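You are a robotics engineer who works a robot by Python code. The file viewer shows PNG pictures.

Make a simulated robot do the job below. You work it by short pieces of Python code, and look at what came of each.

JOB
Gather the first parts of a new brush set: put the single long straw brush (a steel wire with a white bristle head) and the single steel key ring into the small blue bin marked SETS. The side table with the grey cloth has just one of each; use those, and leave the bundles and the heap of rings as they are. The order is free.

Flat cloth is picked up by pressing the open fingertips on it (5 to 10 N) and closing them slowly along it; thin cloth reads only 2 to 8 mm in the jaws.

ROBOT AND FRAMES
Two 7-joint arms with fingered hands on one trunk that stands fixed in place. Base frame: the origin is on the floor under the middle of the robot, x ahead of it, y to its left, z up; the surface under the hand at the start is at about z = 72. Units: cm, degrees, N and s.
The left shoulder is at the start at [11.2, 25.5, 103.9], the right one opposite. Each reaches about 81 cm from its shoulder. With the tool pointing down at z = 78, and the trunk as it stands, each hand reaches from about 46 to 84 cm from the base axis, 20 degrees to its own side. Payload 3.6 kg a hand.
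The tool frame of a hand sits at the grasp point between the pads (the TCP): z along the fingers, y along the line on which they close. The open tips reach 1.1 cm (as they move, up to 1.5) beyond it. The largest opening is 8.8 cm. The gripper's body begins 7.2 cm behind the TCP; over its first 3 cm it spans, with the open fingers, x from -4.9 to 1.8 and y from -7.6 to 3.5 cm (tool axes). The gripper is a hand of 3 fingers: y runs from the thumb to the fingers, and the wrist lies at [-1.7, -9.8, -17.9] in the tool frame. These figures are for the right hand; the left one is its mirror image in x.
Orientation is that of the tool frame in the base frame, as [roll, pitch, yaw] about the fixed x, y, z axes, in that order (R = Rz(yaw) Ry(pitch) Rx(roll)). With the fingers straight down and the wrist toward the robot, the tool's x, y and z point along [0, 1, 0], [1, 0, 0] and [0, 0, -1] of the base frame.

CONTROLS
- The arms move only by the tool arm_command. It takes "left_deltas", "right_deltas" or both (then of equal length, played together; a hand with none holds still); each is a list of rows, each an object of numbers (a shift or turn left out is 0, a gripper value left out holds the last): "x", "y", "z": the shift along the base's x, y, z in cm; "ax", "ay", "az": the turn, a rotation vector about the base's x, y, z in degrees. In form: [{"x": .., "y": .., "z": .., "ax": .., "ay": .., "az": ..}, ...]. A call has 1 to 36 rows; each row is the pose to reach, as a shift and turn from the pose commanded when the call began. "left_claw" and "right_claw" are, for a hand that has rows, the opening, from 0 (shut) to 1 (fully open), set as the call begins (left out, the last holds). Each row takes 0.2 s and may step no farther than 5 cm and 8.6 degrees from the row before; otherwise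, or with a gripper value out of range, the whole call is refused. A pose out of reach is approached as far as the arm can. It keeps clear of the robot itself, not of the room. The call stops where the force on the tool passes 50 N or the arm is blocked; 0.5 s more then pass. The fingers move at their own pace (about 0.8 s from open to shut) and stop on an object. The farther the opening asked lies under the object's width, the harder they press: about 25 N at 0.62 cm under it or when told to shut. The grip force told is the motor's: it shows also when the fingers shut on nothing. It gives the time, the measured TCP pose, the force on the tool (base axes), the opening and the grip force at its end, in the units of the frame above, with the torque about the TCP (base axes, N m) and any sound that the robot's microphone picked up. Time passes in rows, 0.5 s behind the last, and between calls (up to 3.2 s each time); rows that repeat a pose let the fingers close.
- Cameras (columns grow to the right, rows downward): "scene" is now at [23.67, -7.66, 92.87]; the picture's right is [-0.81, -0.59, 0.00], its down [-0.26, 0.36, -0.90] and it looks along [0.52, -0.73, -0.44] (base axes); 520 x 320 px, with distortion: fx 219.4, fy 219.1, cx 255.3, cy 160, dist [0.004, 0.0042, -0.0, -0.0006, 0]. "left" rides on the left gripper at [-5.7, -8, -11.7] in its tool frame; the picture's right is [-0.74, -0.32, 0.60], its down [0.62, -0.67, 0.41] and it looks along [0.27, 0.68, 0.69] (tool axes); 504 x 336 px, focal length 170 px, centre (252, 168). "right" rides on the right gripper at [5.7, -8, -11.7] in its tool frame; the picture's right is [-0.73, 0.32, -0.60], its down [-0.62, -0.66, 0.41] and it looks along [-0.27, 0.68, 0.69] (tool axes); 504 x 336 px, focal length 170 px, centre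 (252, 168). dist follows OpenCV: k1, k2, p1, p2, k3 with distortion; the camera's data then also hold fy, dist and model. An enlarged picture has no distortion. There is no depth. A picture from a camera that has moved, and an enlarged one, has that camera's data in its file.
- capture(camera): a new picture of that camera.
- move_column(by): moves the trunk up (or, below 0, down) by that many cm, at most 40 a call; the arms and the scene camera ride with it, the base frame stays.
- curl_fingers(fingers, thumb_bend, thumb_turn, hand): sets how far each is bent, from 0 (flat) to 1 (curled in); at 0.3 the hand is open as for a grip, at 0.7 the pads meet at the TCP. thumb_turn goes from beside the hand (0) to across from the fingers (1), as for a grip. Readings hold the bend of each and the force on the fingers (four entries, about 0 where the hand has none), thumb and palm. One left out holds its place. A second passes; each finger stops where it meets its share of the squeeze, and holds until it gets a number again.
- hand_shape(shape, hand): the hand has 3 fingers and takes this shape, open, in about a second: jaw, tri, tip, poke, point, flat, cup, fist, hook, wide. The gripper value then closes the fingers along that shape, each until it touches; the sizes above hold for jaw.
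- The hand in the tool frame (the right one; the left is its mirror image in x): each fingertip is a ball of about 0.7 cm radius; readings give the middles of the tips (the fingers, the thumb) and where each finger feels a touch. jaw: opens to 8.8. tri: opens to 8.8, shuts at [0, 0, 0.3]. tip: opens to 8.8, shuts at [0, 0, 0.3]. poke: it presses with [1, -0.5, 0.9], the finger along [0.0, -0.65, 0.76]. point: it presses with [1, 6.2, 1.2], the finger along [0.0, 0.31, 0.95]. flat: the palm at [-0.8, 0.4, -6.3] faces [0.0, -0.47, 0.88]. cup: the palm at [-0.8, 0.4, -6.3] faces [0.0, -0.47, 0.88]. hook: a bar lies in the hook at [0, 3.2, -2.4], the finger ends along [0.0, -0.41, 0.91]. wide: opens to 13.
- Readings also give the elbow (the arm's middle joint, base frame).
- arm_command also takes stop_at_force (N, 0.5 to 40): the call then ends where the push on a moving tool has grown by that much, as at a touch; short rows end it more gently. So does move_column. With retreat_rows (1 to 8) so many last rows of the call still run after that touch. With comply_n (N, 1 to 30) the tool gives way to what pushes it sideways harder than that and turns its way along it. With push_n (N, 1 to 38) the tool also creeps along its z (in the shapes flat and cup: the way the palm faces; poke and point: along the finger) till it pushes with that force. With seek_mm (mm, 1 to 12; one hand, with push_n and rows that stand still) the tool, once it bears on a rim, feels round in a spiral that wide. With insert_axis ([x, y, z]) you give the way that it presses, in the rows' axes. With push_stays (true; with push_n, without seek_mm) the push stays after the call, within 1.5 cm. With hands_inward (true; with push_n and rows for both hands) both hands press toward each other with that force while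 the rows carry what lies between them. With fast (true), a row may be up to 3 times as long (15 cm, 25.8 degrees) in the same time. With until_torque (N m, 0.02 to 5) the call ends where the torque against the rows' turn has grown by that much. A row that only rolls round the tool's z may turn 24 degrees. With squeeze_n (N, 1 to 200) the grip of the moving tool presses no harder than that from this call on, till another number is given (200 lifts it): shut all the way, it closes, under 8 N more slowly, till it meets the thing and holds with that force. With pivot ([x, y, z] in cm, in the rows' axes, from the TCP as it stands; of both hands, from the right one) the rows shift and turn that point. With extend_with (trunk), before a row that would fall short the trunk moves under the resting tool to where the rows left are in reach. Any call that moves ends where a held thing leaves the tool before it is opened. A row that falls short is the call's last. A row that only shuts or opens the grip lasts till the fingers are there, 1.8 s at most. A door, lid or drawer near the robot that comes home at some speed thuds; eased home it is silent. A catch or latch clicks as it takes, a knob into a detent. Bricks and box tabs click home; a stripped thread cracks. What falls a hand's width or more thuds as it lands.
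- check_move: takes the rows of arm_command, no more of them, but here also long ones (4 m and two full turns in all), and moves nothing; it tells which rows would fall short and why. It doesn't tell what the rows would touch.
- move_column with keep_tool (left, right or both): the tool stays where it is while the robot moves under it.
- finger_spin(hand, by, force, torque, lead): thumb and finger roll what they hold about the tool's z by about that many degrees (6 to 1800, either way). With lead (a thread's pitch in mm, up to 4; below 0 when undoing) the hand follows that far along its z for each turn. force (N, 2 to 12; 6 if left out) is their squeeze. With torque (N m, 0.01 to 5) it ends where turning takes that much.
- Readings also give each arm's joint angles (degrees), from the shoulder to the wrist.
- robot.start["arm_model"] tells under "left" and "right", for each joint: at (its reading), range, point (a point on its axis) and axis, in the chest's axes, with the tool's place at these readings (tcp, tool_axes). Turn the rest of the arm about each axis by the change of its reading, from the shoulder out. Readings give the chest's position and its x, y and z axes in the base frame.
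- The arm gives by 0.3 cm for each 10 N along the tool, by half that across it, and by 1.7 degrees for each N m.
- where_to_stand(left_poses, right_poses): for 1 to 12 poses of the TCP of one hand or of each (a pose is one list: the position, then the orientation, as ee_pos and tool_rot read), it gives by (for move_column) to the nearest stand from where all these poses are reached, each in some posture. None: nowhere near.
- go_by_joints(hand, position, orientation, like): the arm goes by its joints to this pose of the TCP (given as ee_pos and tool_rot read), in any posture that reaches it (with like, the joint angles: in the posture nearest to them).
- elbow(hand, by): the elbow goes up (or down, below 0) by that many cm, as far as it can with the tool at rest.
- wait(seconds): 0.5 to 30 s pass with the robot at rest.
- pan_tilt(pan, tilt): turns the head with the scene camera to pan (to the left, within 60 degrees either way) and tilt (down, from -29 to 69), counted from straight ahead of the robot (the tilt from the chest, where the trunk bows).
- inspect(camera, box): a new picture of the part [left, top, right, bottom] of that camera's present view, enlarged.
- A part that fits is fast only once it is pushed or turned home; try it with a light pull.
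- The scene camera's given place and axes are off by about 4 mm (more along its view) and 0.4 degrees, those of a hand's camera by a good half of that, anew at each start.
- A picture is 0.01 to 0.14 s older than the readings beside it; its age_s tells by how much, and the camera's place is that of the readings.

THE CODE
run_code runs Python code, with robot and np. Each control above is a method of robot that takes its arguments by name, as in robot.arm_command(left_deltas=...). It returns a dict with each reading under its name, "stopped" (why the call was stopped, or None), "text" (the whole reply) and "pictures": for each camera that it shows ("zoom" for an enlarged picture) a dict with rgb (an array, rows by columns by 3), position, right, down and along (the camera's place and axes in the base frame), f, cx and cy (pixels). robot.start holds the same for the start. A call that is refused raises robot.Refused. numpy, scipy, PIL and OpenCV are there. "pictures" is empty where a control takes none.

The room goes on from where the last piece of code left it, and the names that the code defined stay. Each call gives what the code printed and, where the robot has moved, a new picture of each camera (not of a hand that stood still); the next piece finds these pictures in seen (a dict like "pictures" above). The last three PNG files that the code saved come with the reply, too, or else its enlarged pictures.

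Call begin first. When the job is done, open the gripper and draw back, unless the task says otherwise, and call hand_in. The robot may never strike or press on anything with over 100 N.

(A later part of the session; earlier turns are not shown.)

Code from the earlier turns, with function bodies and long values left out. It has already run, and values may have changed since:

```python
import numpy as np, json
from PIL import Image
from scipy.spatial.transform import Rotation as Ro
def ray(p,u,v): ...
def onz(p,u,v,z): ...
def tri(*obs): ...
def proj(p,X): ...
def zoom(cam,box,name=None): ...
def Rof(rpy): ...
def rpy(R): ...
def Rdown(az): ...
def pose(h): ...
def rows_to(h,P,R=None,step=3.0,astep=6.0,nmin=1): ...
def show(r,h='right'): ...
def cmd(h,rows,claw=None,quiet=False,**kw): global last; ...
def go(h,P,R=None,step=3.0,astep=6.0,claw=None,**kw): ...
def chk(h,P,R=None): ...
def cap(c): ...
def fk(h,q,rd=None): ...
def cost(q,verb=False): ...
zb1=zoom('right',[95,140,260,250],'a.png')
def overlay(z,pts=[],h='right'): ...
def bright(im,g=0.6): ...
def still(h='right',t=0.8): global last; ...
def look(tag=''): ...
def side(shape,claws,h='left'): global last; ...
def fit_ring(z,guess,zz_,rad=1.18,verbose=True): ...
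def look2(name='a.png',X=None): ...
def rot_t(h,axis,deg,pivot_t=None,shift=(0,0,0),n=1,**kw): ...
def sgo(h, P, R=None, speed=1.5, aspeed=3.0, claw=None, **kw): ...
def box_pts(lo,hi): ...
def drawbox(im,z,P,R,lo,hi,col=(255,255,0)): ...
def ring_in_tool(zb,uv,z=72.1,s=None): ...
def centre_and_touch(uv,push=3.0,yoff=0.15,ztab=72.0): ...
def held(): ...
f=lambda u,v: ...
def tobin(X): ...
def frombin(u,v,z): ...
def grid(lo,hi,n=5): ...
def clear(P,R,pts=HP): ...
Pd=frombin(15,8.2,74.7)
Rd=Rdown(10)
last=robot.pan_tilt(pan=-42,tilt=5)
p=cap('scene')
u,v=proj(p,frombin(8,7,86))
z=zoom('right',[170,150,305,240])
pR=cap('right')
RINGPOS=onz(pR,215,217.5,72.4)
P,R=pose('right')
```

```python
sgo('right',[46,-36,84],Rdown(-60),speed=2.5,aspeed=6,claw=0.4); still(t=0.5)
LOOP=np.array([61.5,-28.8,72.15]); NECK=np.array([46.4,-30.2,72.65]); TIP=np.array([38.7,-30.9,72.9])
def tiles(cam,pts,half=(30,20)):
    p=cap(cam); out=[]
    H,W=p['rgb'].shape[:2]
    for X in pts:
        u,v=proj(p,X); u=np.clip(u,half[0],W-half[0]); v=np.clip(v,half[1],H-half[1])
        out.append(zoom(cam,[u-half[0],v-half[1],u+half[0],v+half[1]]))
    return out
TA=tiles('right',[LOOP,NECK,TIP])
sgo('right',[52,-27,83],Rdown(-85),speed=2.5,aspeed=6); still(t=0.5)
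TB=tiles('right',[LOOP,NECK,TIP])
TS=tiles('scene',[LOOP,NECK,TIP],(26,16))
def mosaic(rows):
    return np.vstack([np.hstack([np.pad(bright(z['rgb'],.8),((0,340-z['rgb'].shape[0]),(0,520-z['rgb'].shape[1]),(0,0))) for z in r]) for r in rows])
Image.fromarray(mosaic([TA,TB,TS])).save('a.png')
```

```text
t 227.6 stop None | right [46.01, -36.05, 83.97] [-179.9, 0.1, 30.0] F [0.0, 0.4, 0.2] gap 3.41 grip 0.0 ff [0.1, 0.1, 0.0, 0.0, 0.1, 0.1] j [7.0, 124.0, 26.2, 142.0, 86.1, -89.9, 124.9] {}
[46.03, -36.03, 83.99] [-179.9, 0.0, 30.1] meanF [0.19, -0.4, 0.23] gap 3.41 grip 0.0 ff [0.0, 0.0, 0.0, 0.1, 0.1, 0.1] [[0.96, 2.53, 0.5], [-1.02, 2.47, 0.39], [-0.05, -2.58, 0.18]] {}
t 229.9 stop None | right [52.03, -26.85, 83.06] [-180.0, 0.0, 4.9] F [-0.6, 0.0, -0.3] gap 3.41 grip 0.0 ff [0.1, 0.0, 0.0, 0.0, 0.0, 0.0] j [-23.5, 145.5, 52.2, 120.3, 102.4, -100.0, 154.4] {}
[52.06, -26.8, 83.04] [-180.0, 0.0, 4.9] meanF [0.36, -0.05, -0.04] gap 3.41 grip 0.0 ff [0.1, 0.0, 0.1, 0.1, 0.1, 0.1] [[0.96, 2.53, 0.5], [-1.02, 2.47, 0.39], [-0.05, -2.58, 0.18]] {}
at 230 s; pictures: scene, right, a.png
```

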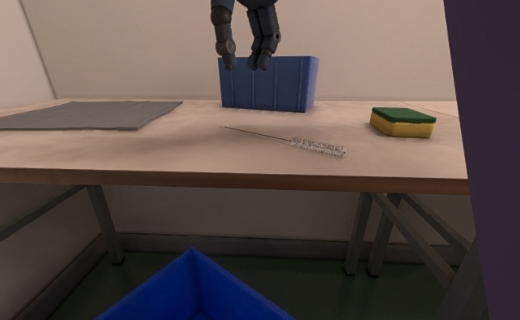

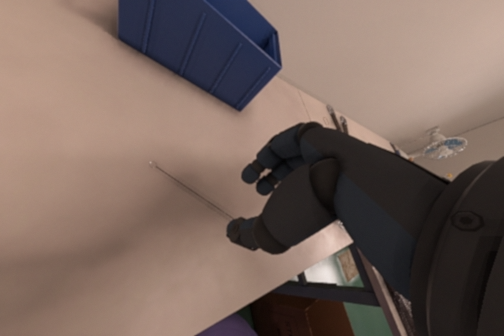

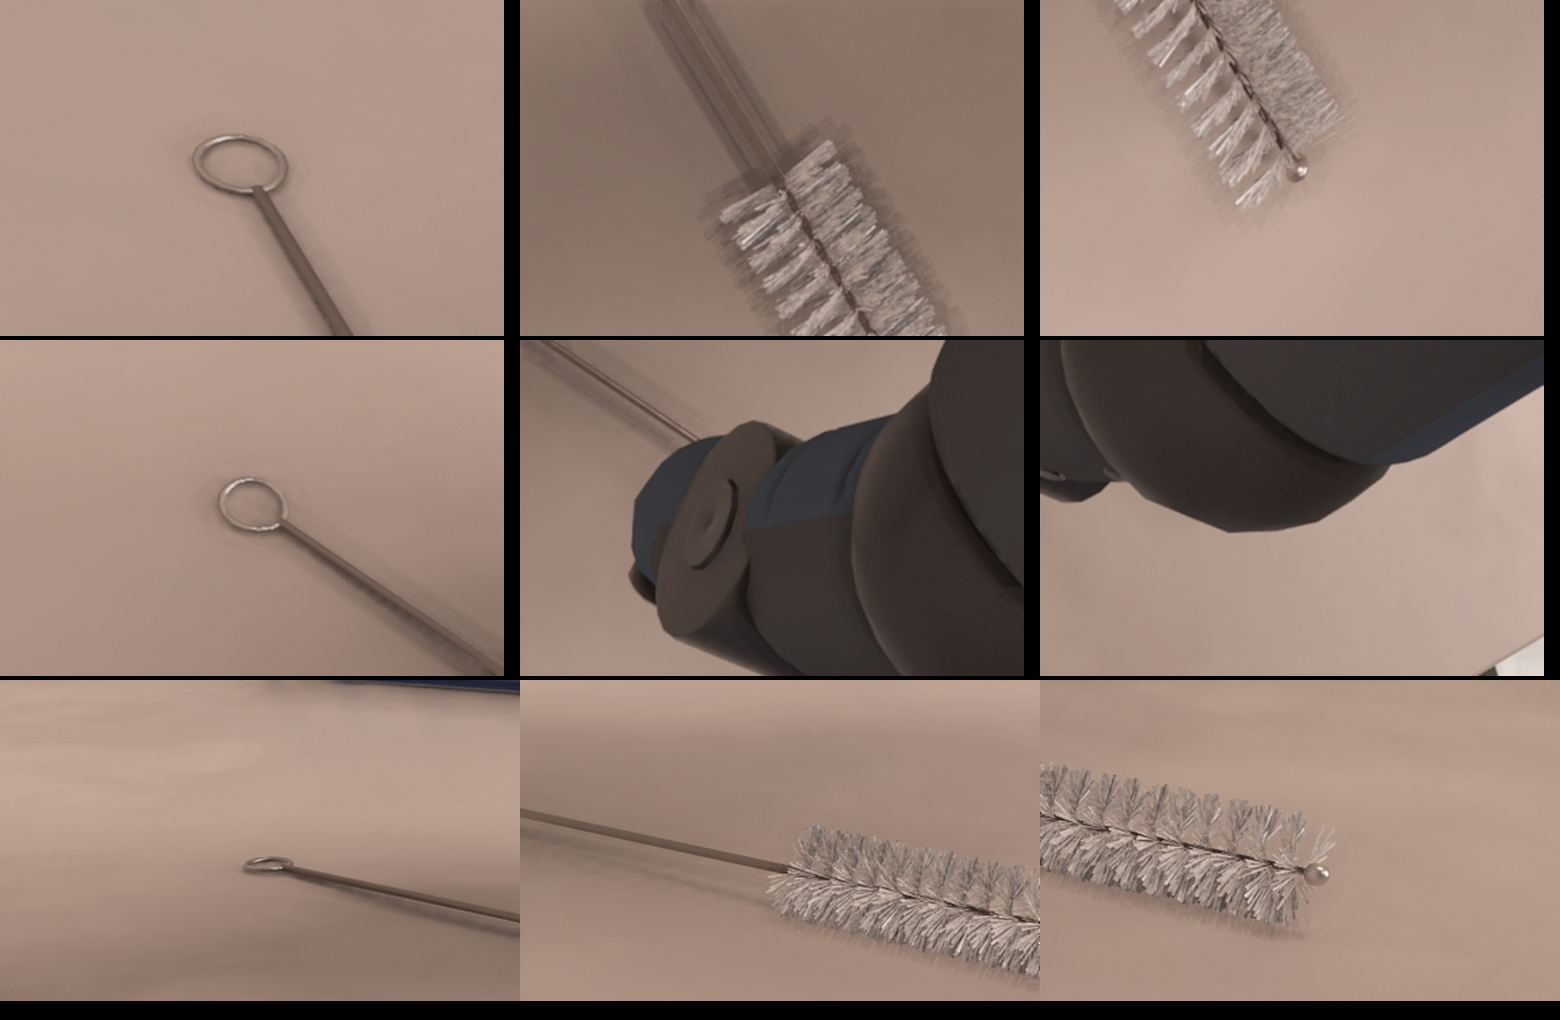

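```python
print('loop R',tri((TA[0],240,164),(TB[0],253,164),(zb1,318.5,29)), onz(TA[0],240,164,72.08).round(2),onz(TB[0],253,164,72.08).round(2))
print('loop all',tri((TA[0],240,164),(TB[0],253,164),(TS[0],268,184)))
print('neck R',tri((TA[1],262,188),(zb1,212,186)),'all',tri((TA[1],262,188),(TS[1],268,188)))
print('tip R',tri((TA[2],258,171),(zb1,128,308)),'all',tri((TA[2],258,171),(TS[2],277,195)))
print('head width',np.linalg.norm(onz(TA[1],200,215,72.7)-onz(TA[1],311,143,72.7)),'loop dia',np.linalg.norm(onz(TB[0],219,164,72.1)-onz(TB[0],288,164,72.1)))
```

```text
loop R (array([ 61.48, -28.7 ,  72.49]), [0.06, 0.06, 0.01]) [ 61.67 -28.71  72.08] [ 61.61 -28.94  72.08]
loop all (array([ 61.71, -28.92,  71.78]), [0.23, 0.15, 0.13])
neck R (array([ 46.22, -30.18,  73.06]), [0.04, 0.04]) all (array([ 46.22, -30.23,  72.35]), [0.05, 0.05])
tip R (array([ 38.71, -30.94,  72.87]), [0.0, 0.0]) all (array([ 38.59, -31.02,  72.56]), [0.02, 0.02])
head width 1.4092116679609168 loop dia 0.9339639504279099
at 230 s; pictures: none, as the robot has not moved
```

```python
def release_pose(s,tilt,ang=29,z=74.4,du=0,dv=0):
    b=np.radians(26.7+ang); bd=np.array([np.cos(b),np.sin(b),0])
    C=frombin(11.85+du,7.3+dv,z)
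    R=Rdown(26.7+ang-90)*Ro.from_euler('x',tilt,degrees=True)
    return C+bd*(s-11.8),R
for s in (9.8,11,12):
    print(s,[(t,round(clear(*release_pose(s,t)),2)) for t in (-10,0,5,10,15,20)])
P,R=release_pose(9.8,10); print(R.apply([-1.7,-9.8,-17.9]),R.apply([1,0,0]))
print(robot.where_to_stand(right_poses=[[float(a) for a in np.r_[P+[0,0,dz],rpy(R)]] for dz in (0,14)])['text'])
chk('right',P+[0,0,14],R)
```

```text
9.8 [(-10, np.float64(-7.22)), (0, np.float64(0.1)), (5, np.float64(0.03)), (10, np.float64(-0.71)), (15, np.float64(-1.41)), (20, np.float64(-2.07))]
11 [(-10, np.float64(-7.8)), (0, np.float64(-0.13)), (5, np.float64(0.44)), (10, np.float64(-0.13)), (15, np.float64(-0.83)), (20, np.float64(-1.49))]
12 [(-10, np.float64(-8.29)), (0, np.float64(-0.62)), (5, np.float64(-0.04)), (10, np.float64(0.36)), (15, np.float64(-0.34)), (20, np.float64(-1.01))]
[-6.36300144  2.2826788  19.32981092] [0.56352605 0.82609829 0.        ]
by: 0.0
every row is in reach
right fingertips at the last pose, as now bent (base frame): [[73.9, -54.0, 87.5], [72.8, -55.6, 87.5], [69.2, -52.0, 88.6]]
at 230 s; pictures: scene
```

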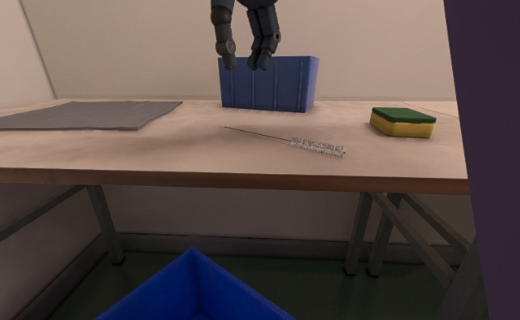

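```python
G=np.array([48.8,-30.0]); RGr=Rdown(-84.7)
sgo('right',[G[0],G[1],74.6],RGr,speed=1.5,claw=0.33); still(t=0.5)
zb,zc=look2()
P,R=pose('right')
im=overlay(zb,[np.array([x,-30.95+(x-38.7)*0.0925,72.7-(x-46.3)*0.041]) for x in np.arange(46,54)])
Image.fromarray(bright(im,.8)).resize((im.shape[1]*2,im.shape[0]*2),Image.BICUBIC).save('b.png')
```

```text
t 232.7 stop None | right [48.77, -30.1, 74.56] [-180.0, 0.0, 4.9] F [0.5, -0.5, 0.4] gap 2.89 grip 0.0 ff [0.0, 0.1, 0.0, 0.1, 0.1, 0.0] j [-33.5, 138.3, 47.3, 130.8, 88.7, -96.1, 164.1] {}
[48.8, -30.1, 74.53] [-180.0, 0.0, 4.9] meanF [-0.13, 0.04, -0.13] gap 2.89 grip 0.0 ff [0.0, 0.0, 0.1, 0.0, 0.1, 0.0] [[0.98, 2.28, 0.4], [-0.97, 2.2, 0.41], [0.01, -2.27, 0.27]] {}
at 233 s; pictures: scene, right, a.png, b.png
```

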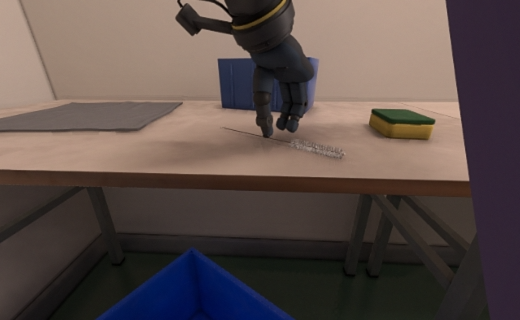

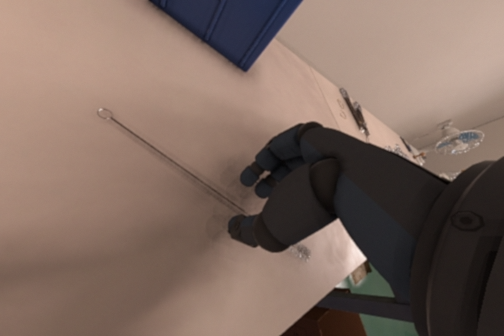

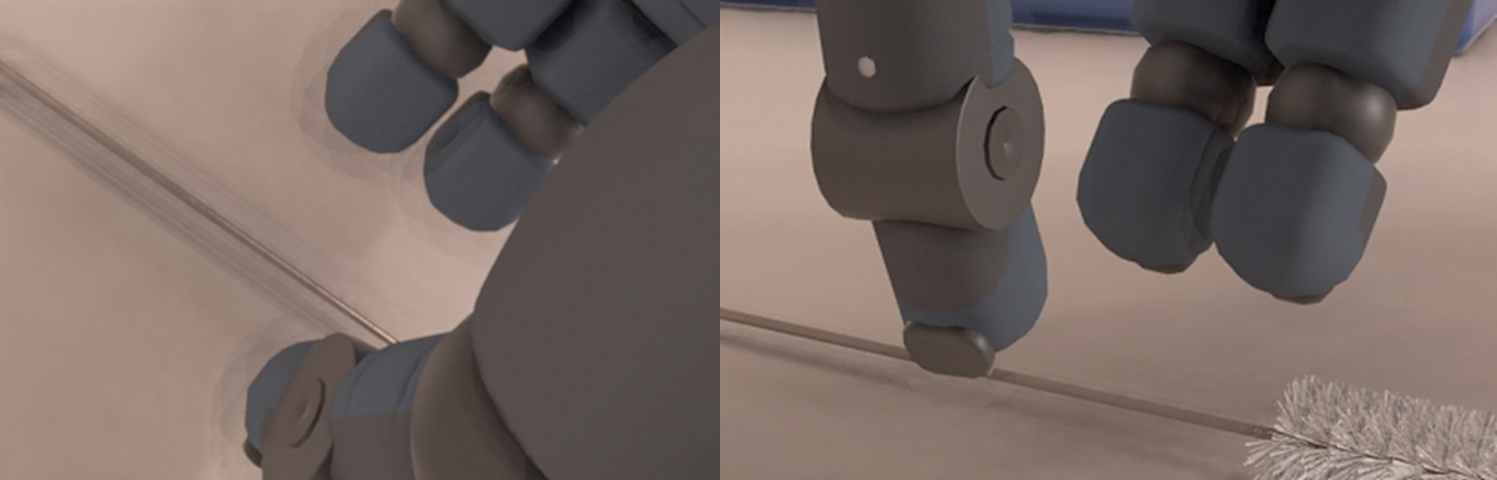

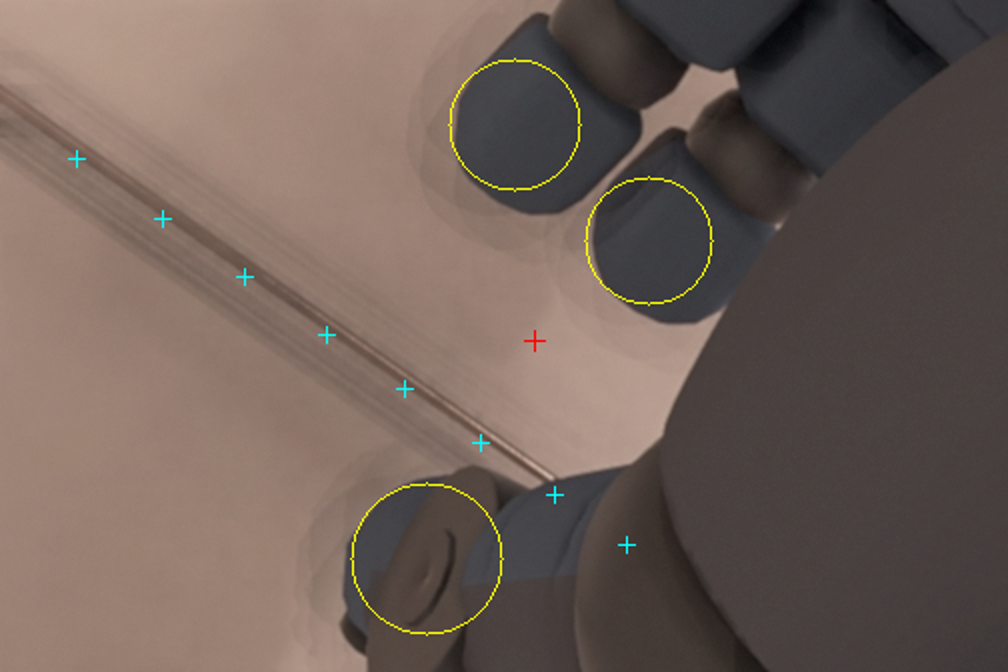

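```python
cmd('right',[{'x':-0.3,'y':-0.03,'z':-0.55},{'x':-0.3,'y':-0.03,'z':-1.1}],quiet=True)
for i in range(10):
    cmd('right',[{'z':-0.06}]*3,quiet=True)
    if last['right_mean force'][2]>1.2 or sum(last['right_finger forces'])>1.0: break
still(t=0.5)
f=last['right_mean force'][2]
cmd('right',[{'z':0.03+0.03*max(f,0)}]*2,quiet=True); still(t=0.5)
cmd('right',[{}]*7,claw=0.0,squeeze_n=5,quiet=True); still(t=1.0)
zb,zc=look2()
```

```text
[48.44, -30.09, 73.19] [179.9, 0.0, 4.9] meanF [-0.6, 0.01, 3.03] gap 2.98 grip 0.1 ff [1.4, 1.2, 0.0, 0.1, 0.6, 0.2] [[1.01, 2.2, 0.28], [-1.04, 2.11, 0.24], [0.01, -2.27, 0.27]] {'right_touch': [[1.01, 2.29, 1.15], [-0.88, 2.26, 1.18], [0.37, -2.6, 1.19]]}
[48.46, -30.18, 73.19] [-180.0, 0.0, 4.9] meanF [0.08, -0.42, 0.9] gap 2.98 grip 0.1 ff [0.5, 0.4, 0.1, 0.0, 0.4, 0.0] [[1.01, 2.2, 0.28], [-1.04, 2.11, 0.24], [0.01, -2.27, 0.27]] {'right_touch': [[1.0, 2.34, 1.27], [-0.87, 2.29, 1.24], [0.38, -2.57, 1.09]]}
[48.53, -30.18, 73.35] [-180.0, 0.0, 4.9] meanF [0.33, -0.82, 4.25] gap 0.01 grip 5.7 ff [2.2, 3.1, 0.0, 0.0, 5.3, 0.0] [[1.04, 0.21, 0.34], [-1.05, 0.23, 0.31], [-0.01, -0.74, 0.23]] {'right_touch': [[0.78, -0.15, 0.62], [-0.87, -0.22, 0.57], [0.02, -0.3, 0.61]]}
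at 244 s; pictures: scene, right, a.png
```

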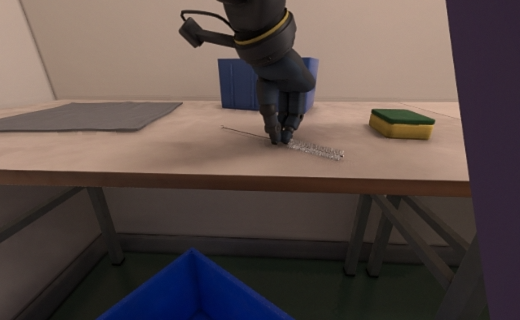

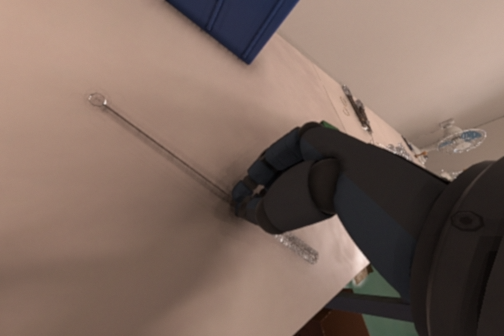

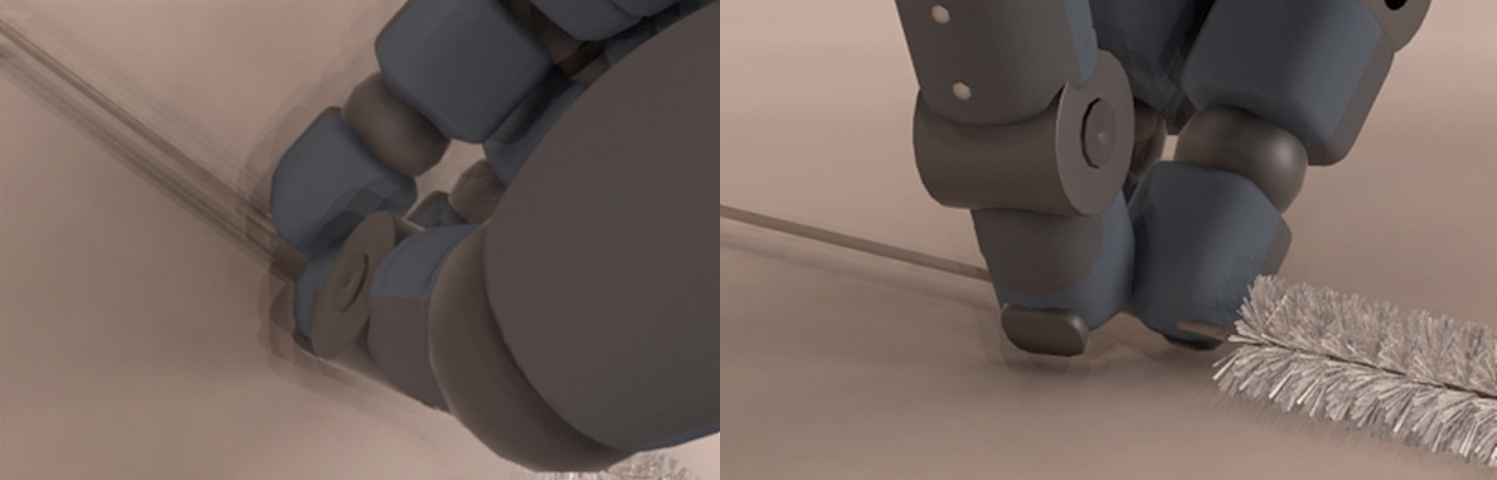

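```python
cmd('right',[{'z':0.15*(i+1)} for i in range(10)],quiet=True); print(last['stopped']); still(t=0.5)
still(t=6)
seq=[{'z':0.8},{'z':0.0},{'z':0.8},{'z':0.0},{'x':0.5,'y':0.8},{},{'z':0.5}]
cmd('right',seq,quiet=True); print(last['stopped']); still(t=1.0)
zb,zc=look2()
zS=zoom('scene',[205,95,365,175],'b.png')
```

```text
None
[48.52, -30.28, 74.68] [-180.0, 0.0, 4.9] meanF [0.18, -0.28, 0.27] gap 0.01 grip 4.8 ff [0.1, 0.0, 0.0, 0.0, 0.0, 0.0] [[1.04, 0.21, 0.34], [-1.05, 0.23, 0.31], [0.02, -0.51, 0.2]] {}
[48.52, -30.28, 74.67] [-180.0, 0.0, 4.9] meanF [0.14, -0.05, 0.04] gap 0.01 grip 4.4 ff [0.0, 0.1, 0.0, 0.1, 0.0, 0.0] [[1.04, 0.21, 0.34], [-1.05, 0.23, 0.31], [0.02, -0.51, 0.2]] {}
None
[48.46, -30.1, 74.96] [-180.0, 0.0, 4.9] meanF [-0.16, 0.2, -0.02] gap 0.01 grip 4.6 ff [0.0, 0.0, 0.0, 0.0, 0.0, 0.0] [[1.04, 0.21, 0.34], [-1.05, 0.23, 0.31], [0.02, -0.51, 0.2]] {}
at 255 s; pictures: scene, right, a.png, b.png
```

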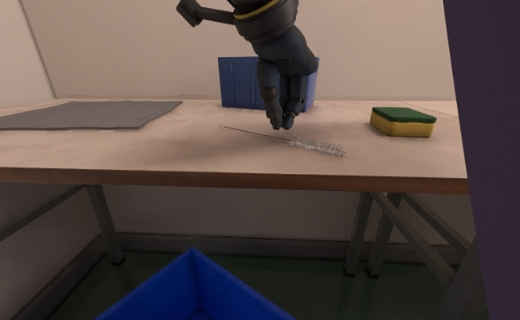

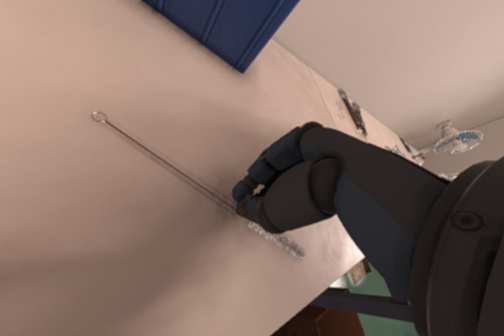

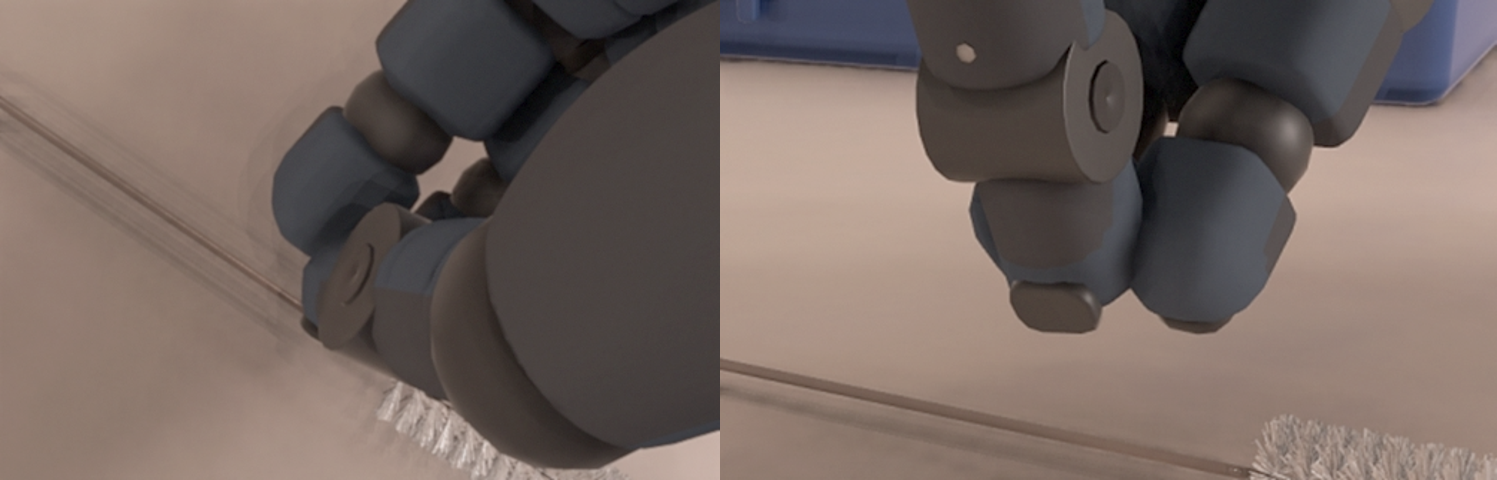

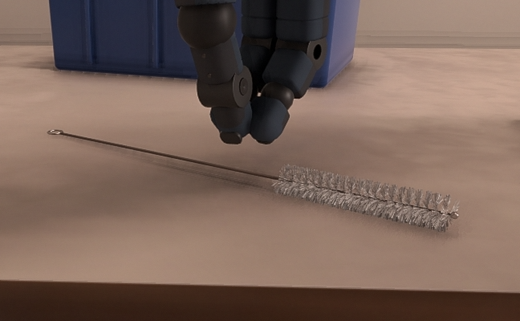

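```python
sgo('right',[52,-31,87],Rdown(-70),speed=2.5,aspeed=6,claw=0.27)
last=robot.pan_tilt(pan=-45,tilt=-29)
views=[]
for az in (-70,-45,-15,15,45):
    sgo('right',[56,-33,88],Rdown(az),speed=2.5,aspeed=7,quiet=True); last=robot.wait(seconds=0.5)
    p=cap('scene'); P,R=pose('right'); u,v=proj(p,P+[0,0,8])
    z=zoom('scene',[max(0,u-105),max(0,v-65),u+105,max(0,v-65)+130]); views.append((z,P,R)); print(az,P,round(u),round(v))
Image.fromarray(mosaic([[v[0] for v in views[:3]],[v[0] for v in views[3:]+views[:1]]])).save('a.png')
```

```text
t 257.3 stop None | right [52.05, -31.14, 87.14] [-179.8, 0.3, 20.4] F [0.1, 0.7, -0.2] gap 2.26 grip 0.1 ff [0.1, 0.0, 0.1, 0.0, 0.1, 0.0] j [-16.6, 133.1, 53.5, 124.5, 93.8, -102.4, 132.5] {}
-70 [ 55.96 -32.9   88.01] 242 -43
-45 [ 55.9  -32.95  88.14] 242 -40
-15 [ 56.25 -33.03  87.91] 241 -40
15 [ 55.92 -33.14  88.14] 243 -42
45 [ 55.93 -32.99  87.78] 242 -39
at 269 s; pictures: scene, right, a.png
```

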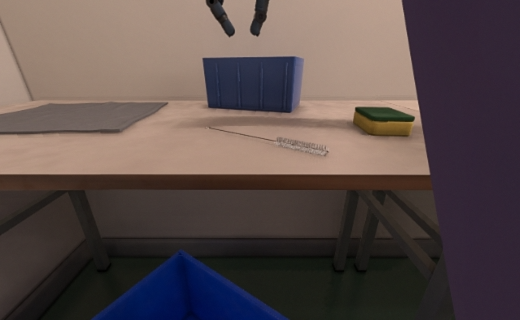

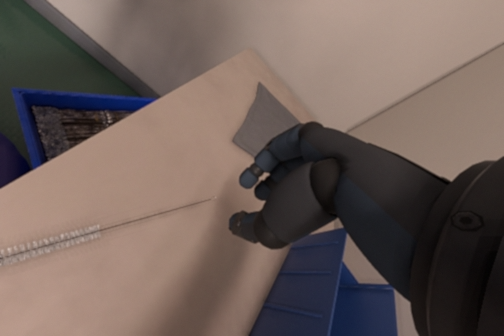

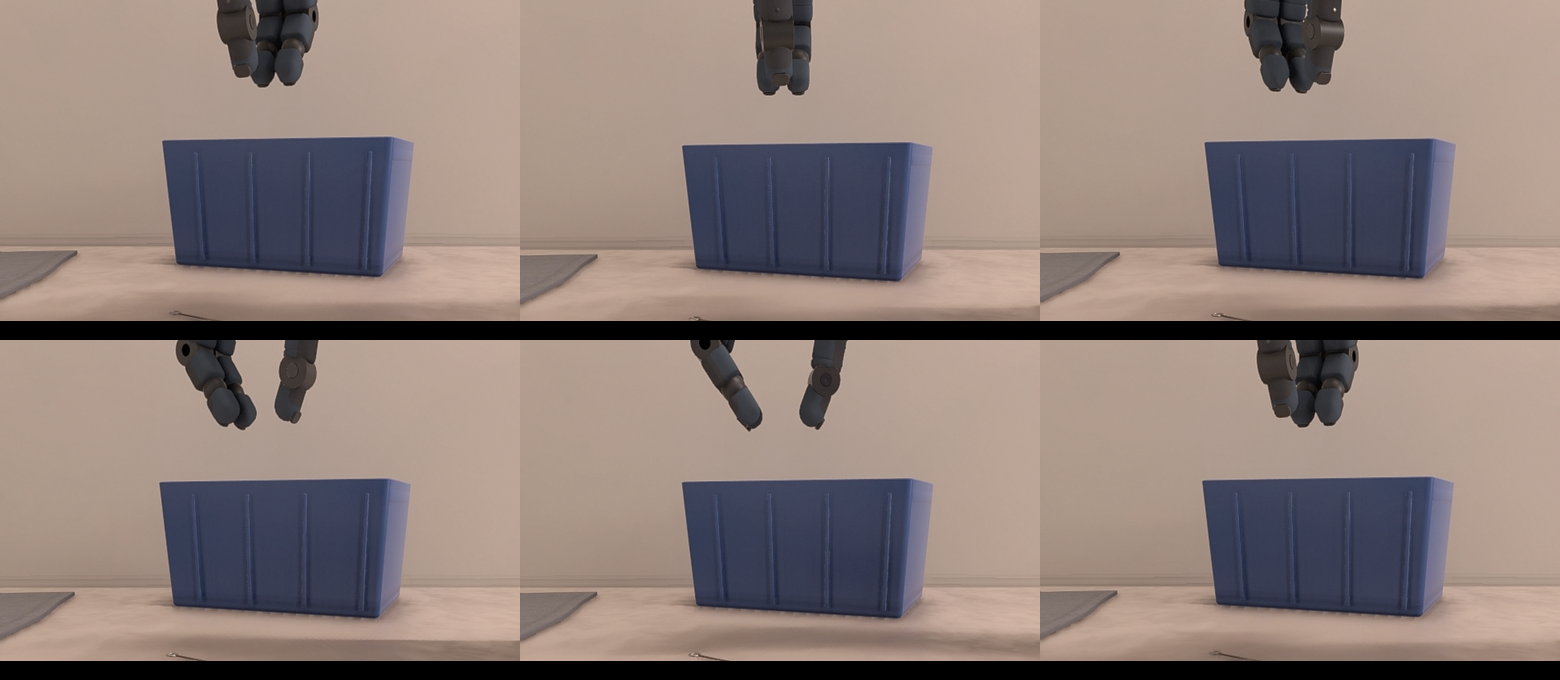

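```python
sgo('right',[64,-19,84],Rdown(30),speed=2.5,aspeed=7)
last=robot.pan_tilt(pan=-20,tilt=0)
views=[]
for az in (65,35,5,-22,-50,-78):
    c=robot.check_move(right_deltas=rows_to('right',[64,-19,76],Rdown(az),4,8))
    if 'every row' not in c['text']: print(az,c['text'][:200]); continue
    sgo('right',[64,-19,76],Rdown(az),speed=2.0,aspeed=7,quiet=True); last=robot.wait(seconds=0.5)
    p=cap('scene'); P,R=pose('right'); u,v=proj(p,P+[0,0,8])
    z=zoom('scene',[max(0,u-120),0,u+120,148]); views.append((z,P,R)); print(az,P,round(u),round(v))
vv=[v[0] for v in views]; vv+=vv[:6-len(vv)]
Image.fromarray(mosaic([vv[:3],vv[3:6]])).save('a.png')
```

```text
t 271.3 stop None | right [63.98, -19.01, 84.19] [-179.9, -0.1, 120.1] F [1.0, 0.5, 0.5] gap 2.26 grip 0.1 ff [0.0, 0.0, 0.0, 0.0, 0.1, 0.1] j [-31.0, 135.9, 55.4, 105.4, 96.4, -43.9, 29.4] {}
65 [ 64.   -19.06  75.97] 275 56
35 [ 63.98 -18.89  76.06] 274 51
5 [ 63.87 -18.96  75.88] 275 54
-22 [ 64.02 -19.16  76.05] 275 55
-50 right hand would fall short: row 4 (row 4: joint 1, 2 at its end (1 is at the shoulder); short by 0.1 cm and 9.0 degrees; another posture of the arm reaches the last pose; with extend_with the robot l
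-78 right hand would fall short: row 3, 4, 5, 6, 7 (row 3: joint 1, 2 at its end (1 is at the shoulder); short by 0.1 cm and 4.0 degrees; another posture of the arm reaches the last pose; with extend_with
at 282 s; pictures: scene, right, a.png
```

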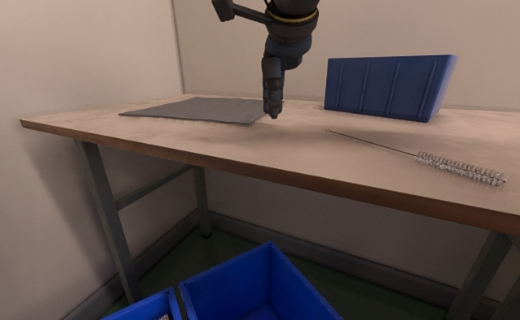

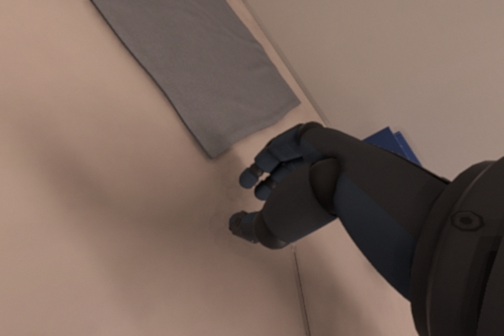

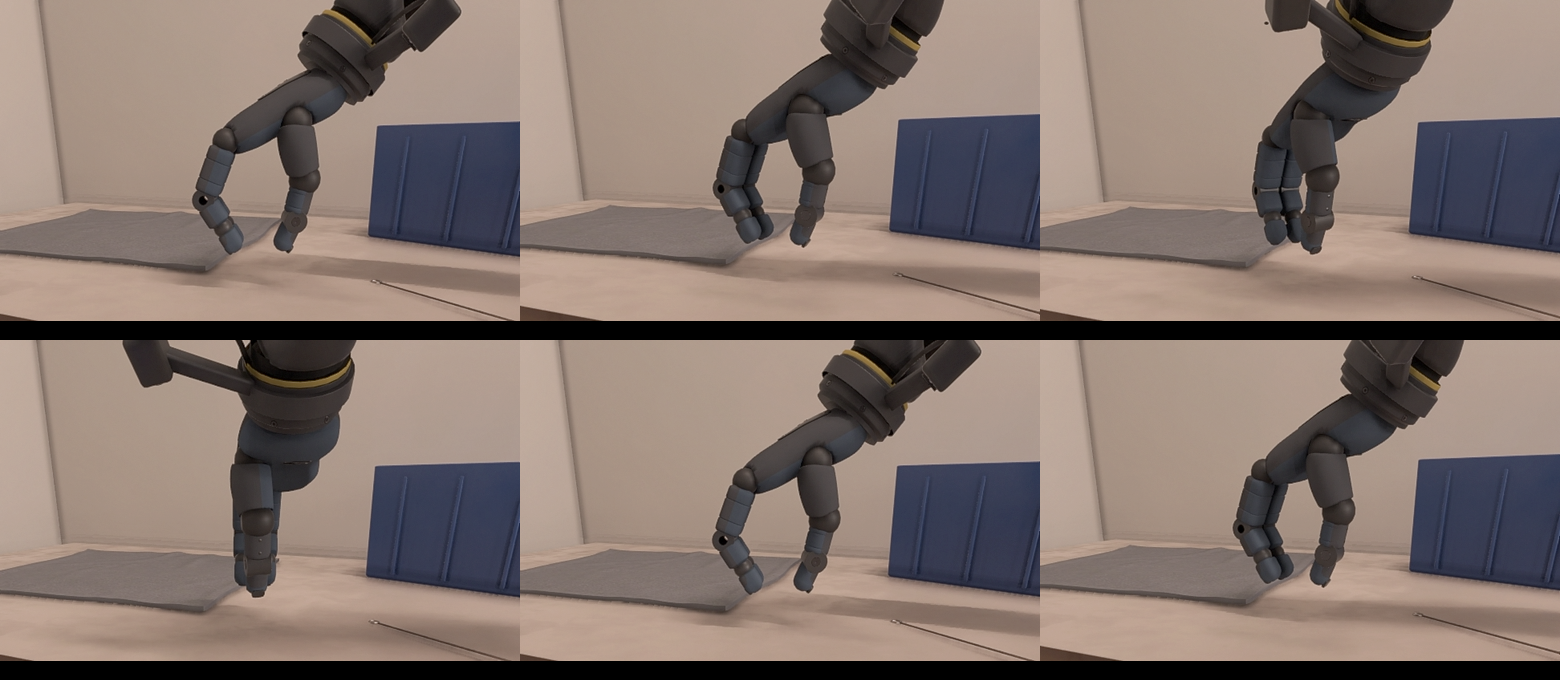

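```python
from scipy import ndimage as ndi
masks=[]
for z,P,R in views:
    im=z['rgb'].astype(float); L=im.mean(2)
    m=(L<85)&~((im[...,2]-im[...,0])>28)
    m|=(im[...,0]-im[...,2]>45)&(L<110)&(np.arange(im.shape[0])[:,None]<90)
    m=ndi.binary_opening(m,iterations=1); m=ndi.binary_closing(np.pad(m,4,mode='edge'),iterations=2)[4:-4,4:-4]
    lab_,n=ndi.label(m); u,v=proj(z,P+R.apply([-1.5,-6,-11.5])); m=ndi.binary_fill_holes(lab_==lab_[int(v),int(u)]) if False else (lab_==lab_[int(v),int(u)])
    masks.append(m)
Image.fromarray((np.vstack([np.hstack(masks[:2]),np.hstack(masks[2:4])])*255).astype(np.uint8)).save('a.png')
g=np.stack(np.meshgrid(np.arange(-8,10,.35),np.arange(-14,8,.35),np.arange(-15,2,.35),indexing='ij'),-1); sh=g.shape[:3]; g=g.reshape(-1,3)
ok=np.ones(len(g),bool)
for (z,P,R),m in zip(views,masks):
    m=ndi.binary_dilation(m,iterations=1)
    d=P+R.apply(g)+[0,0,-0.25]-z['position']; zz_=d@z['along']; u=(z['cx']+z['f']*(d@z['right'])/zz_).round().astype(int); v=(z['cy']+z['f']*(d@z['down'])/zz_).round().astype(int)
    ok&=m[np.clip(v,0,m.shape[0]-1),np.clip(u,0,m.shape[1]-1)]
V=ok.reshape(sh); surf=V&~ndi.binary_erosion(V); HP2=g[surf.ravel()]; print(len(HP2))
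for zt in range(1,-15,-1):
    s=HP2[np.abs(HP2[:,2]-zt)<0.5]
    if len(s): print(zt,'x',s[:,0].min().round(1),s[:,0].max().round(1),'y',s[:,1].min().round(1),s[:,1].max().round(1))
```

```text
4095
1 x -1.7 1.8 y -2.8 3.1
0 x -1.7 1.8 y -3.2 4.2
-1 x -2.1 1.8 y -3.9 4.9
-2 x -2.1 1.8 y -3.9 5.2
-3 x -2.1 1.8 y -4.2 5.2
-4 x -2.1 1.8 y -4.6 4.9
-5 x -2.1 1.8 y -4.6 4.5
-6 x -3.5 2.1 y -4.2 4.2
-7 x -4.5 2.1 y -3.9 4.2
-8 x -4.5 2.1 y -4.6 3.5
-9 x -5.6 1.8 y -7.0 2.4
-10 x -5.6 1.4 y -8.4 0.7
-11 x -5.2 1.4 y -8.8 -1.1
-12 x -5.2 7.0 y -10.2 -2.1
-13 x -5.6 7.4 y -10.9 -2.5
-14 x -5.2 7.4 y -10.5 -2.8
at 282 s; pictures: a.png
```

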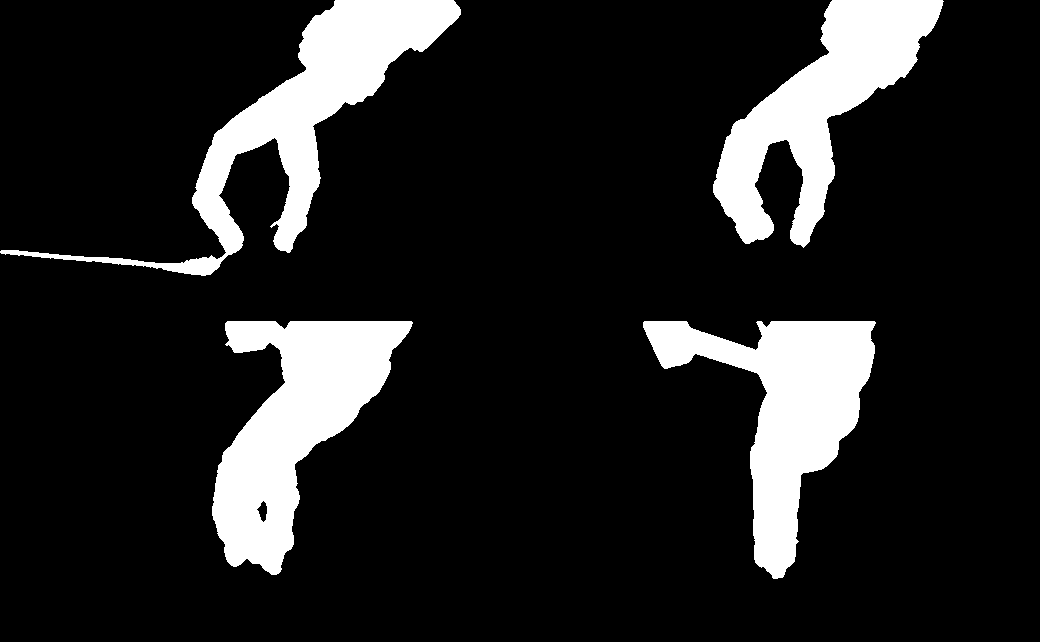

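```python
def clear2(P,R,pts):
    B=tobin(P+R.apply(pts))
    side=np.minimum.reduce([B[:,0]-1.1,B[:,1]-0.3,14.5-B[:,1]])
    up=B[:,2]-84.5
    c=np.where(up>0,np.hypot(up,np.maximum(side,0)),side)
    return c.min()
def plan(tipT,loopT,yaw,pitch,tilt,lu,lv,lz=72.7):
    R=Rdown(26.7+yaw-90)*Ro.from_euler('y',-pitch,degrees=True)*Ro.from_euler('x',tilt,degrees=True)
    P=frombin(lu,lv,lz)-R.apply(loopT)
    return P,R,tobin(P+R.apply(tipT))[0]
tipT=np.array([-6.0,0,0.2]); loopT=np.array([17.15,0,1.0])
res=[]
for yaw in (22,24,26,28):
  for pitch in (0,3,6,9,12):
    for tilt in (-15,-10,-5,0,5,10):
        P,R,tb=plan(tipT,loopT,yaw,pitch,tilt,22.2,1.5)
        res.append((yaw,pitch,tilt,round(clear2(P,R,HP2),2),*tb.round(1),P[2].round(1)))
for pitch in (0,3,6,9,12):
    for r in sorted([r for r in res if r[1]==pitch],key=lambda r:-r[3])[:3]: print([float(a) for a in r])
```

```text
[22.0, 0.0, 10.0, -0.08, 0.8, 10.3, 73.5, 73.7]
[24.0, 0.0, 5.0, -0.41, 1.1, 11.0, 73.5, 73.7]
[22.0, 0.0, 5.0, -0.57, 0.8, 10.2, 73.5, 73.7]
[22.0, 3.0, 5.0, 0.23, 0.8, 10.2, 74.7, 74.6]
[22.0, 3.0, 10.0, 0.11, 0.9, 10.3, 74.7, 74.6]
[24.0, 3.0, 5.0, 0.07, 1.1, 10.9, 74.7, 74.6]
[22.0, 6.0, 5.0, 0.79, 1.0, 10.2, 75.9, 75.5]
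[24.0, 6.0, 0.0, 0.55, 1.2, 10.8, 75.9, 75.5]
[22.0, 6.0, 0.0, 0.51, 0.9, 10.1, 75.9, 75.5]
[22.0, 9.0, 0.0, 0.96, 1.1, 10.0, 77.1, 76.4]
[22.0, 9.0, 5.0, 0.92, 1.1, 10.1, 77.1, 76.4]
[24.0, 9.0, 0.0, 0.66, 1.4, 10.7, 77.1, 76.4]
[22.0, 12.0, 0.0, 1.31, 1.4, 9.9, 78.3, 77.2]
[22.0, 12.0, 5.0, 1.07, 1.4, 10.0, 78.3, 77.2]
[24.0, 12.0, -5.0, 1.03, 1.6, 10.6, 78.3, 77.2]
at 282 s; pictures: none, as the robot has not moved
```

```python
last=robot.pan_tilt(pan=-42,tilt=0)
sgo('right',[60,-24,83],Rdown(-22),speed=2.5)
print(last['right_elbow'])
sgo('right',[52,-32,83],Rdown(-30),speed=2.5)
print(last['right_elbow'])
c=chk('right',[44.5,-30.4,73.2],RGr)
c=chk('right',[44.5,-30.4,79],RGr)
```

```text
t 284.9 stop None | right [60.12, -23.95, 82.9] [-179.7, 0.1, 67.9] F [-0.1, 0.7, -0.2] gap 2.26 grip 0.0 ff [0.0, 0.1, 0.0, 0.1, 0.1, 0.0] j [-34.3, 132.8, 64.0, 120.0, 72.5, -80.3, 94.5] {}
[35.69, -46.56, 105.28]
t 286.8 stop None | right [51.99, -32.09, 83.07] [179.7, -0.1, 60.3] F [-0.3, 0.5, -0.8] gap 2.26 grip 0.1 ff [0.1, 0.1, 0.1, 0.0, 0.0, 0.0] j [-24.7, 112.3, 59.2, 137.0, 71.0, -89.1, 95.8] {}
[26.99, -53.37, 102.32]
every row is in reach
right fingertips at the last pose, as now bent (base frame): [[45.6, -32.2, 72.9], [43.6, -32.4, 72.9], [44.3, -28.4, 72.9]]
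every row is in reach
right fingertips at the last pose, as now bent (base frame): [[45.6, -32.2, 78.7], [43.6, -32.4, 78.7], [44.3, -28.4, 78.7]]
at 287 s; pictures: scene, right
```

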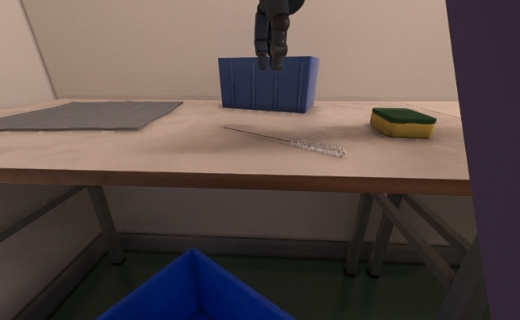

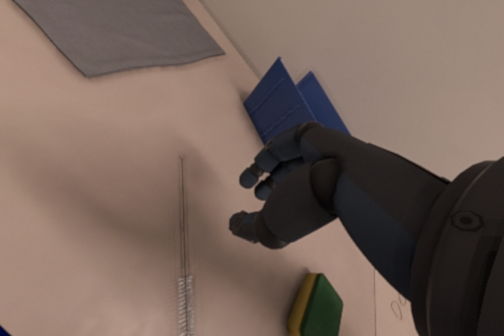

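```python
sgo('right',[44.5,-30.4,79],RGr,speed=2.0,aspeed=5,claw=0.42)
print(last['right_elbow'])
sgo('right',[44.5,-30.4,74.8],RGr,speed=1.2); still(t=0.5)
zb,zc=look2()
im=overlay(zb,[np.array([x,-30.95+(x-38.7)*0.0925,72.75-(x-46.3)*0.03]) for x in [44.5,46.3,47,48,49]])
Image.fromarray(bright(im,.8)).resize((im.shape[1]*2,im.shape[0]*2),Image.BICUBIC).save('b.png')
```

```text
t 290.4 stop None | right [44.58, -30.2, 79.04] [-179.7, 0.2, 5.2] F [0.1, 0.1, -1.1] gap 3.59 grip 0.1 ff [0.1, 0.0, 0.1, 0.0, 0.0, 0.0] j [-24.8, 134.3, 50.0, 139.4, 96.7, -100.6, 165.5] {}
[33.99, -46.27, 108.58]
t 292.0 stop None | right [44.29, -30.39, 74.85] [179.9, 0.0, 5.3] F [0.5, 1.1, -0.4] gap 3.59 grip 0.0 ff [0.1, 0.0, 0.1, 0.1, 0.0, 0.1] j [-30.5, 136.1, 45.8, 140.3, 89.7, -96.8, 170.3] {}
[44.29, -30.39, 74.87] [179.9, 0.0, 5.3] meanF [0.0, -0.35, -0.12] gap 3.59 grip 0.0 ff [0.0, 0.0, 0.0, 0.1, 0.0, 0.1] [[1.05, 2.56, 0.3], [-1.03, 2.63, 0.24], [0.04, -2.65, 0.33]] {}
at 293 s; pictures: scene, right, a.png, b.png
```

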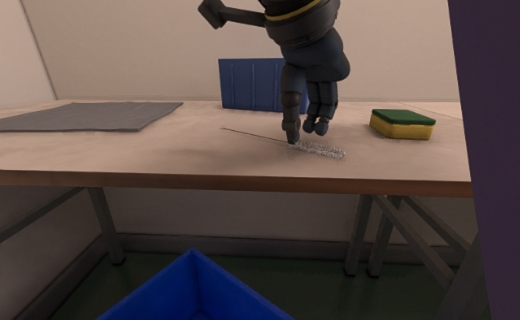

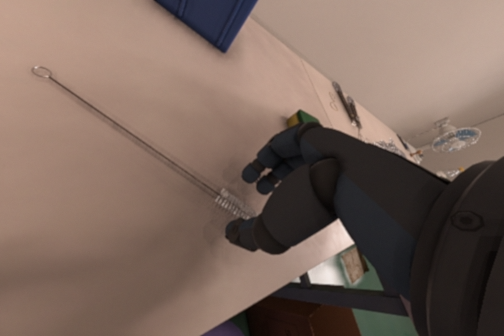

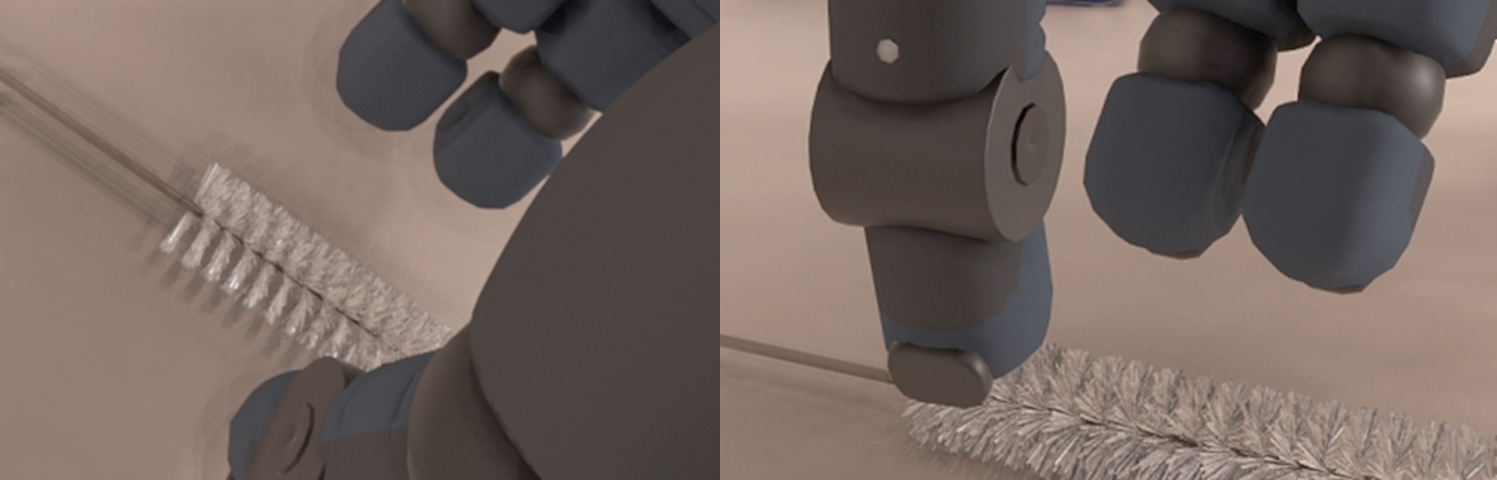

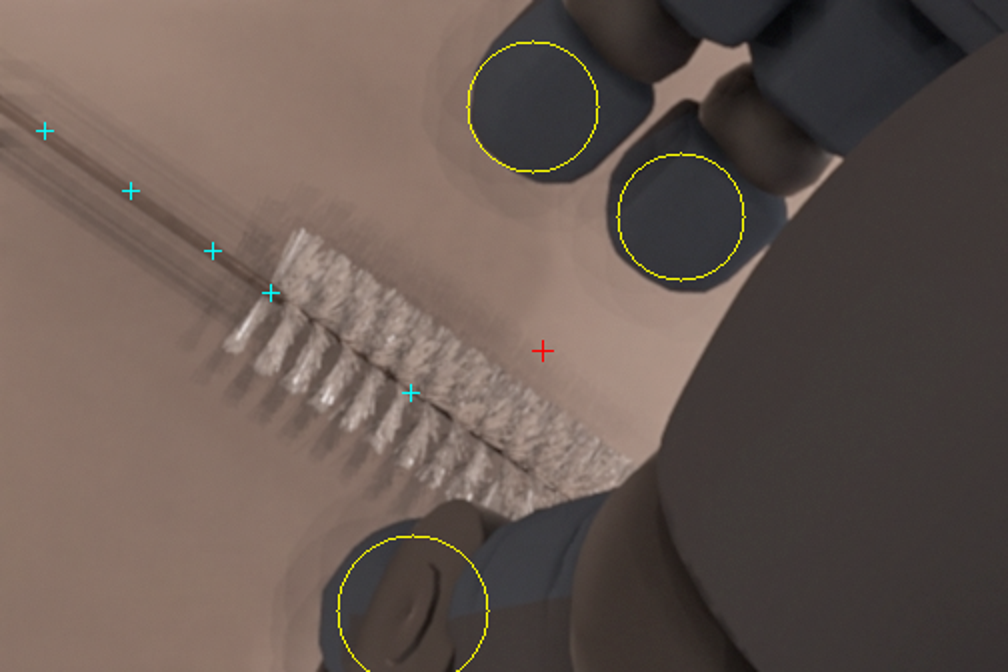

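```python
cmd('right',[{'x':0.1,'z':-0.7,'az':0.5},{'x':0.15,'z':-1.4,'az':1.0}])
for i in range(10):
    cmd('right',[{'z':-0.06}]*3,quiet=True)
    if last['right_mean force'][2]>1.2 or sum(last['right_finger forces'])>1.0: break
still(t=0.5)
f=last['right_mean force'][2]
cmd('right',[{'z':0.04+0.03*max(f,0)}]*2,quiet=True); still(t=0.5)
cmd('right',[{}]*7,claw=0.0,squeeze_n=4,quiet=True); still(t=1.0)
zb,zc=look2(); print(last['right_joint angles'])
```

```text
t 293.3 stop None | right [44.52, -30.45, 73.41] [179.9, 0.1, 6.1] F [-0.1, -0.1, -0.1] gap 3.59 grip 0.1 ff [0.1, 0.0, 0.1, 0.1, 0.0, 0.1] j [-32.6, 136.8, 44.5, 140.1, 87.1, -95.4, 171.0] {}
[44.48, -30.5, 73.28] [-180.0, 0.1, 6.0] meanF [-0.16, 0.14, 3.54] gap 3.62 grip 0.1 ff [0.5, 0.2, 0.0, 0.0, 2.8, 0.0] [[1.05, 2.56, 0.3], [-1.03, 2.63, 0.24], [0.04, -2.65, 0.33]] {'right_touch': [[1.05, 2.85, 1.26], None, [0.41, -3.09, 1.21]]}
[44.54, -30.49, 73.38] [179.9, 0.1, 6.1] meanF [-0.38, -0.06, 0.33] gap 3.61 grip 0.1 ff [0.1, 0.0, 0.0, 0.0, 0.0, 0.1] [[1.05, 2.56, 0.3], [-1.03, 2.63, 0.24], [0.04, -2.65, 0.33]] {}
[44.54, -30.49, 73.39] [179.9, 0.1, 6.1] meanF [-0.1, 0.02, 0.38] gap 0.61 grip 4.0 ff [2.4, 2.3, 0.1, 0.0, 4.4, 0.0] [[1.04, 0.97, 0.43], [-0.98, 1.04, 0.38], [0.0, -1.3, 0.18]] {'right_touch': [[1.09, 0.39, 0.49], [-0.95, 0.43, 0.52], [-0.05, -0.7, 0.57]]}
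[-34.3, 136.4, 45.2, 139.7, 86.1, -96.0, 171.0]
at 302 s; pictures: scene, right, a.png
```

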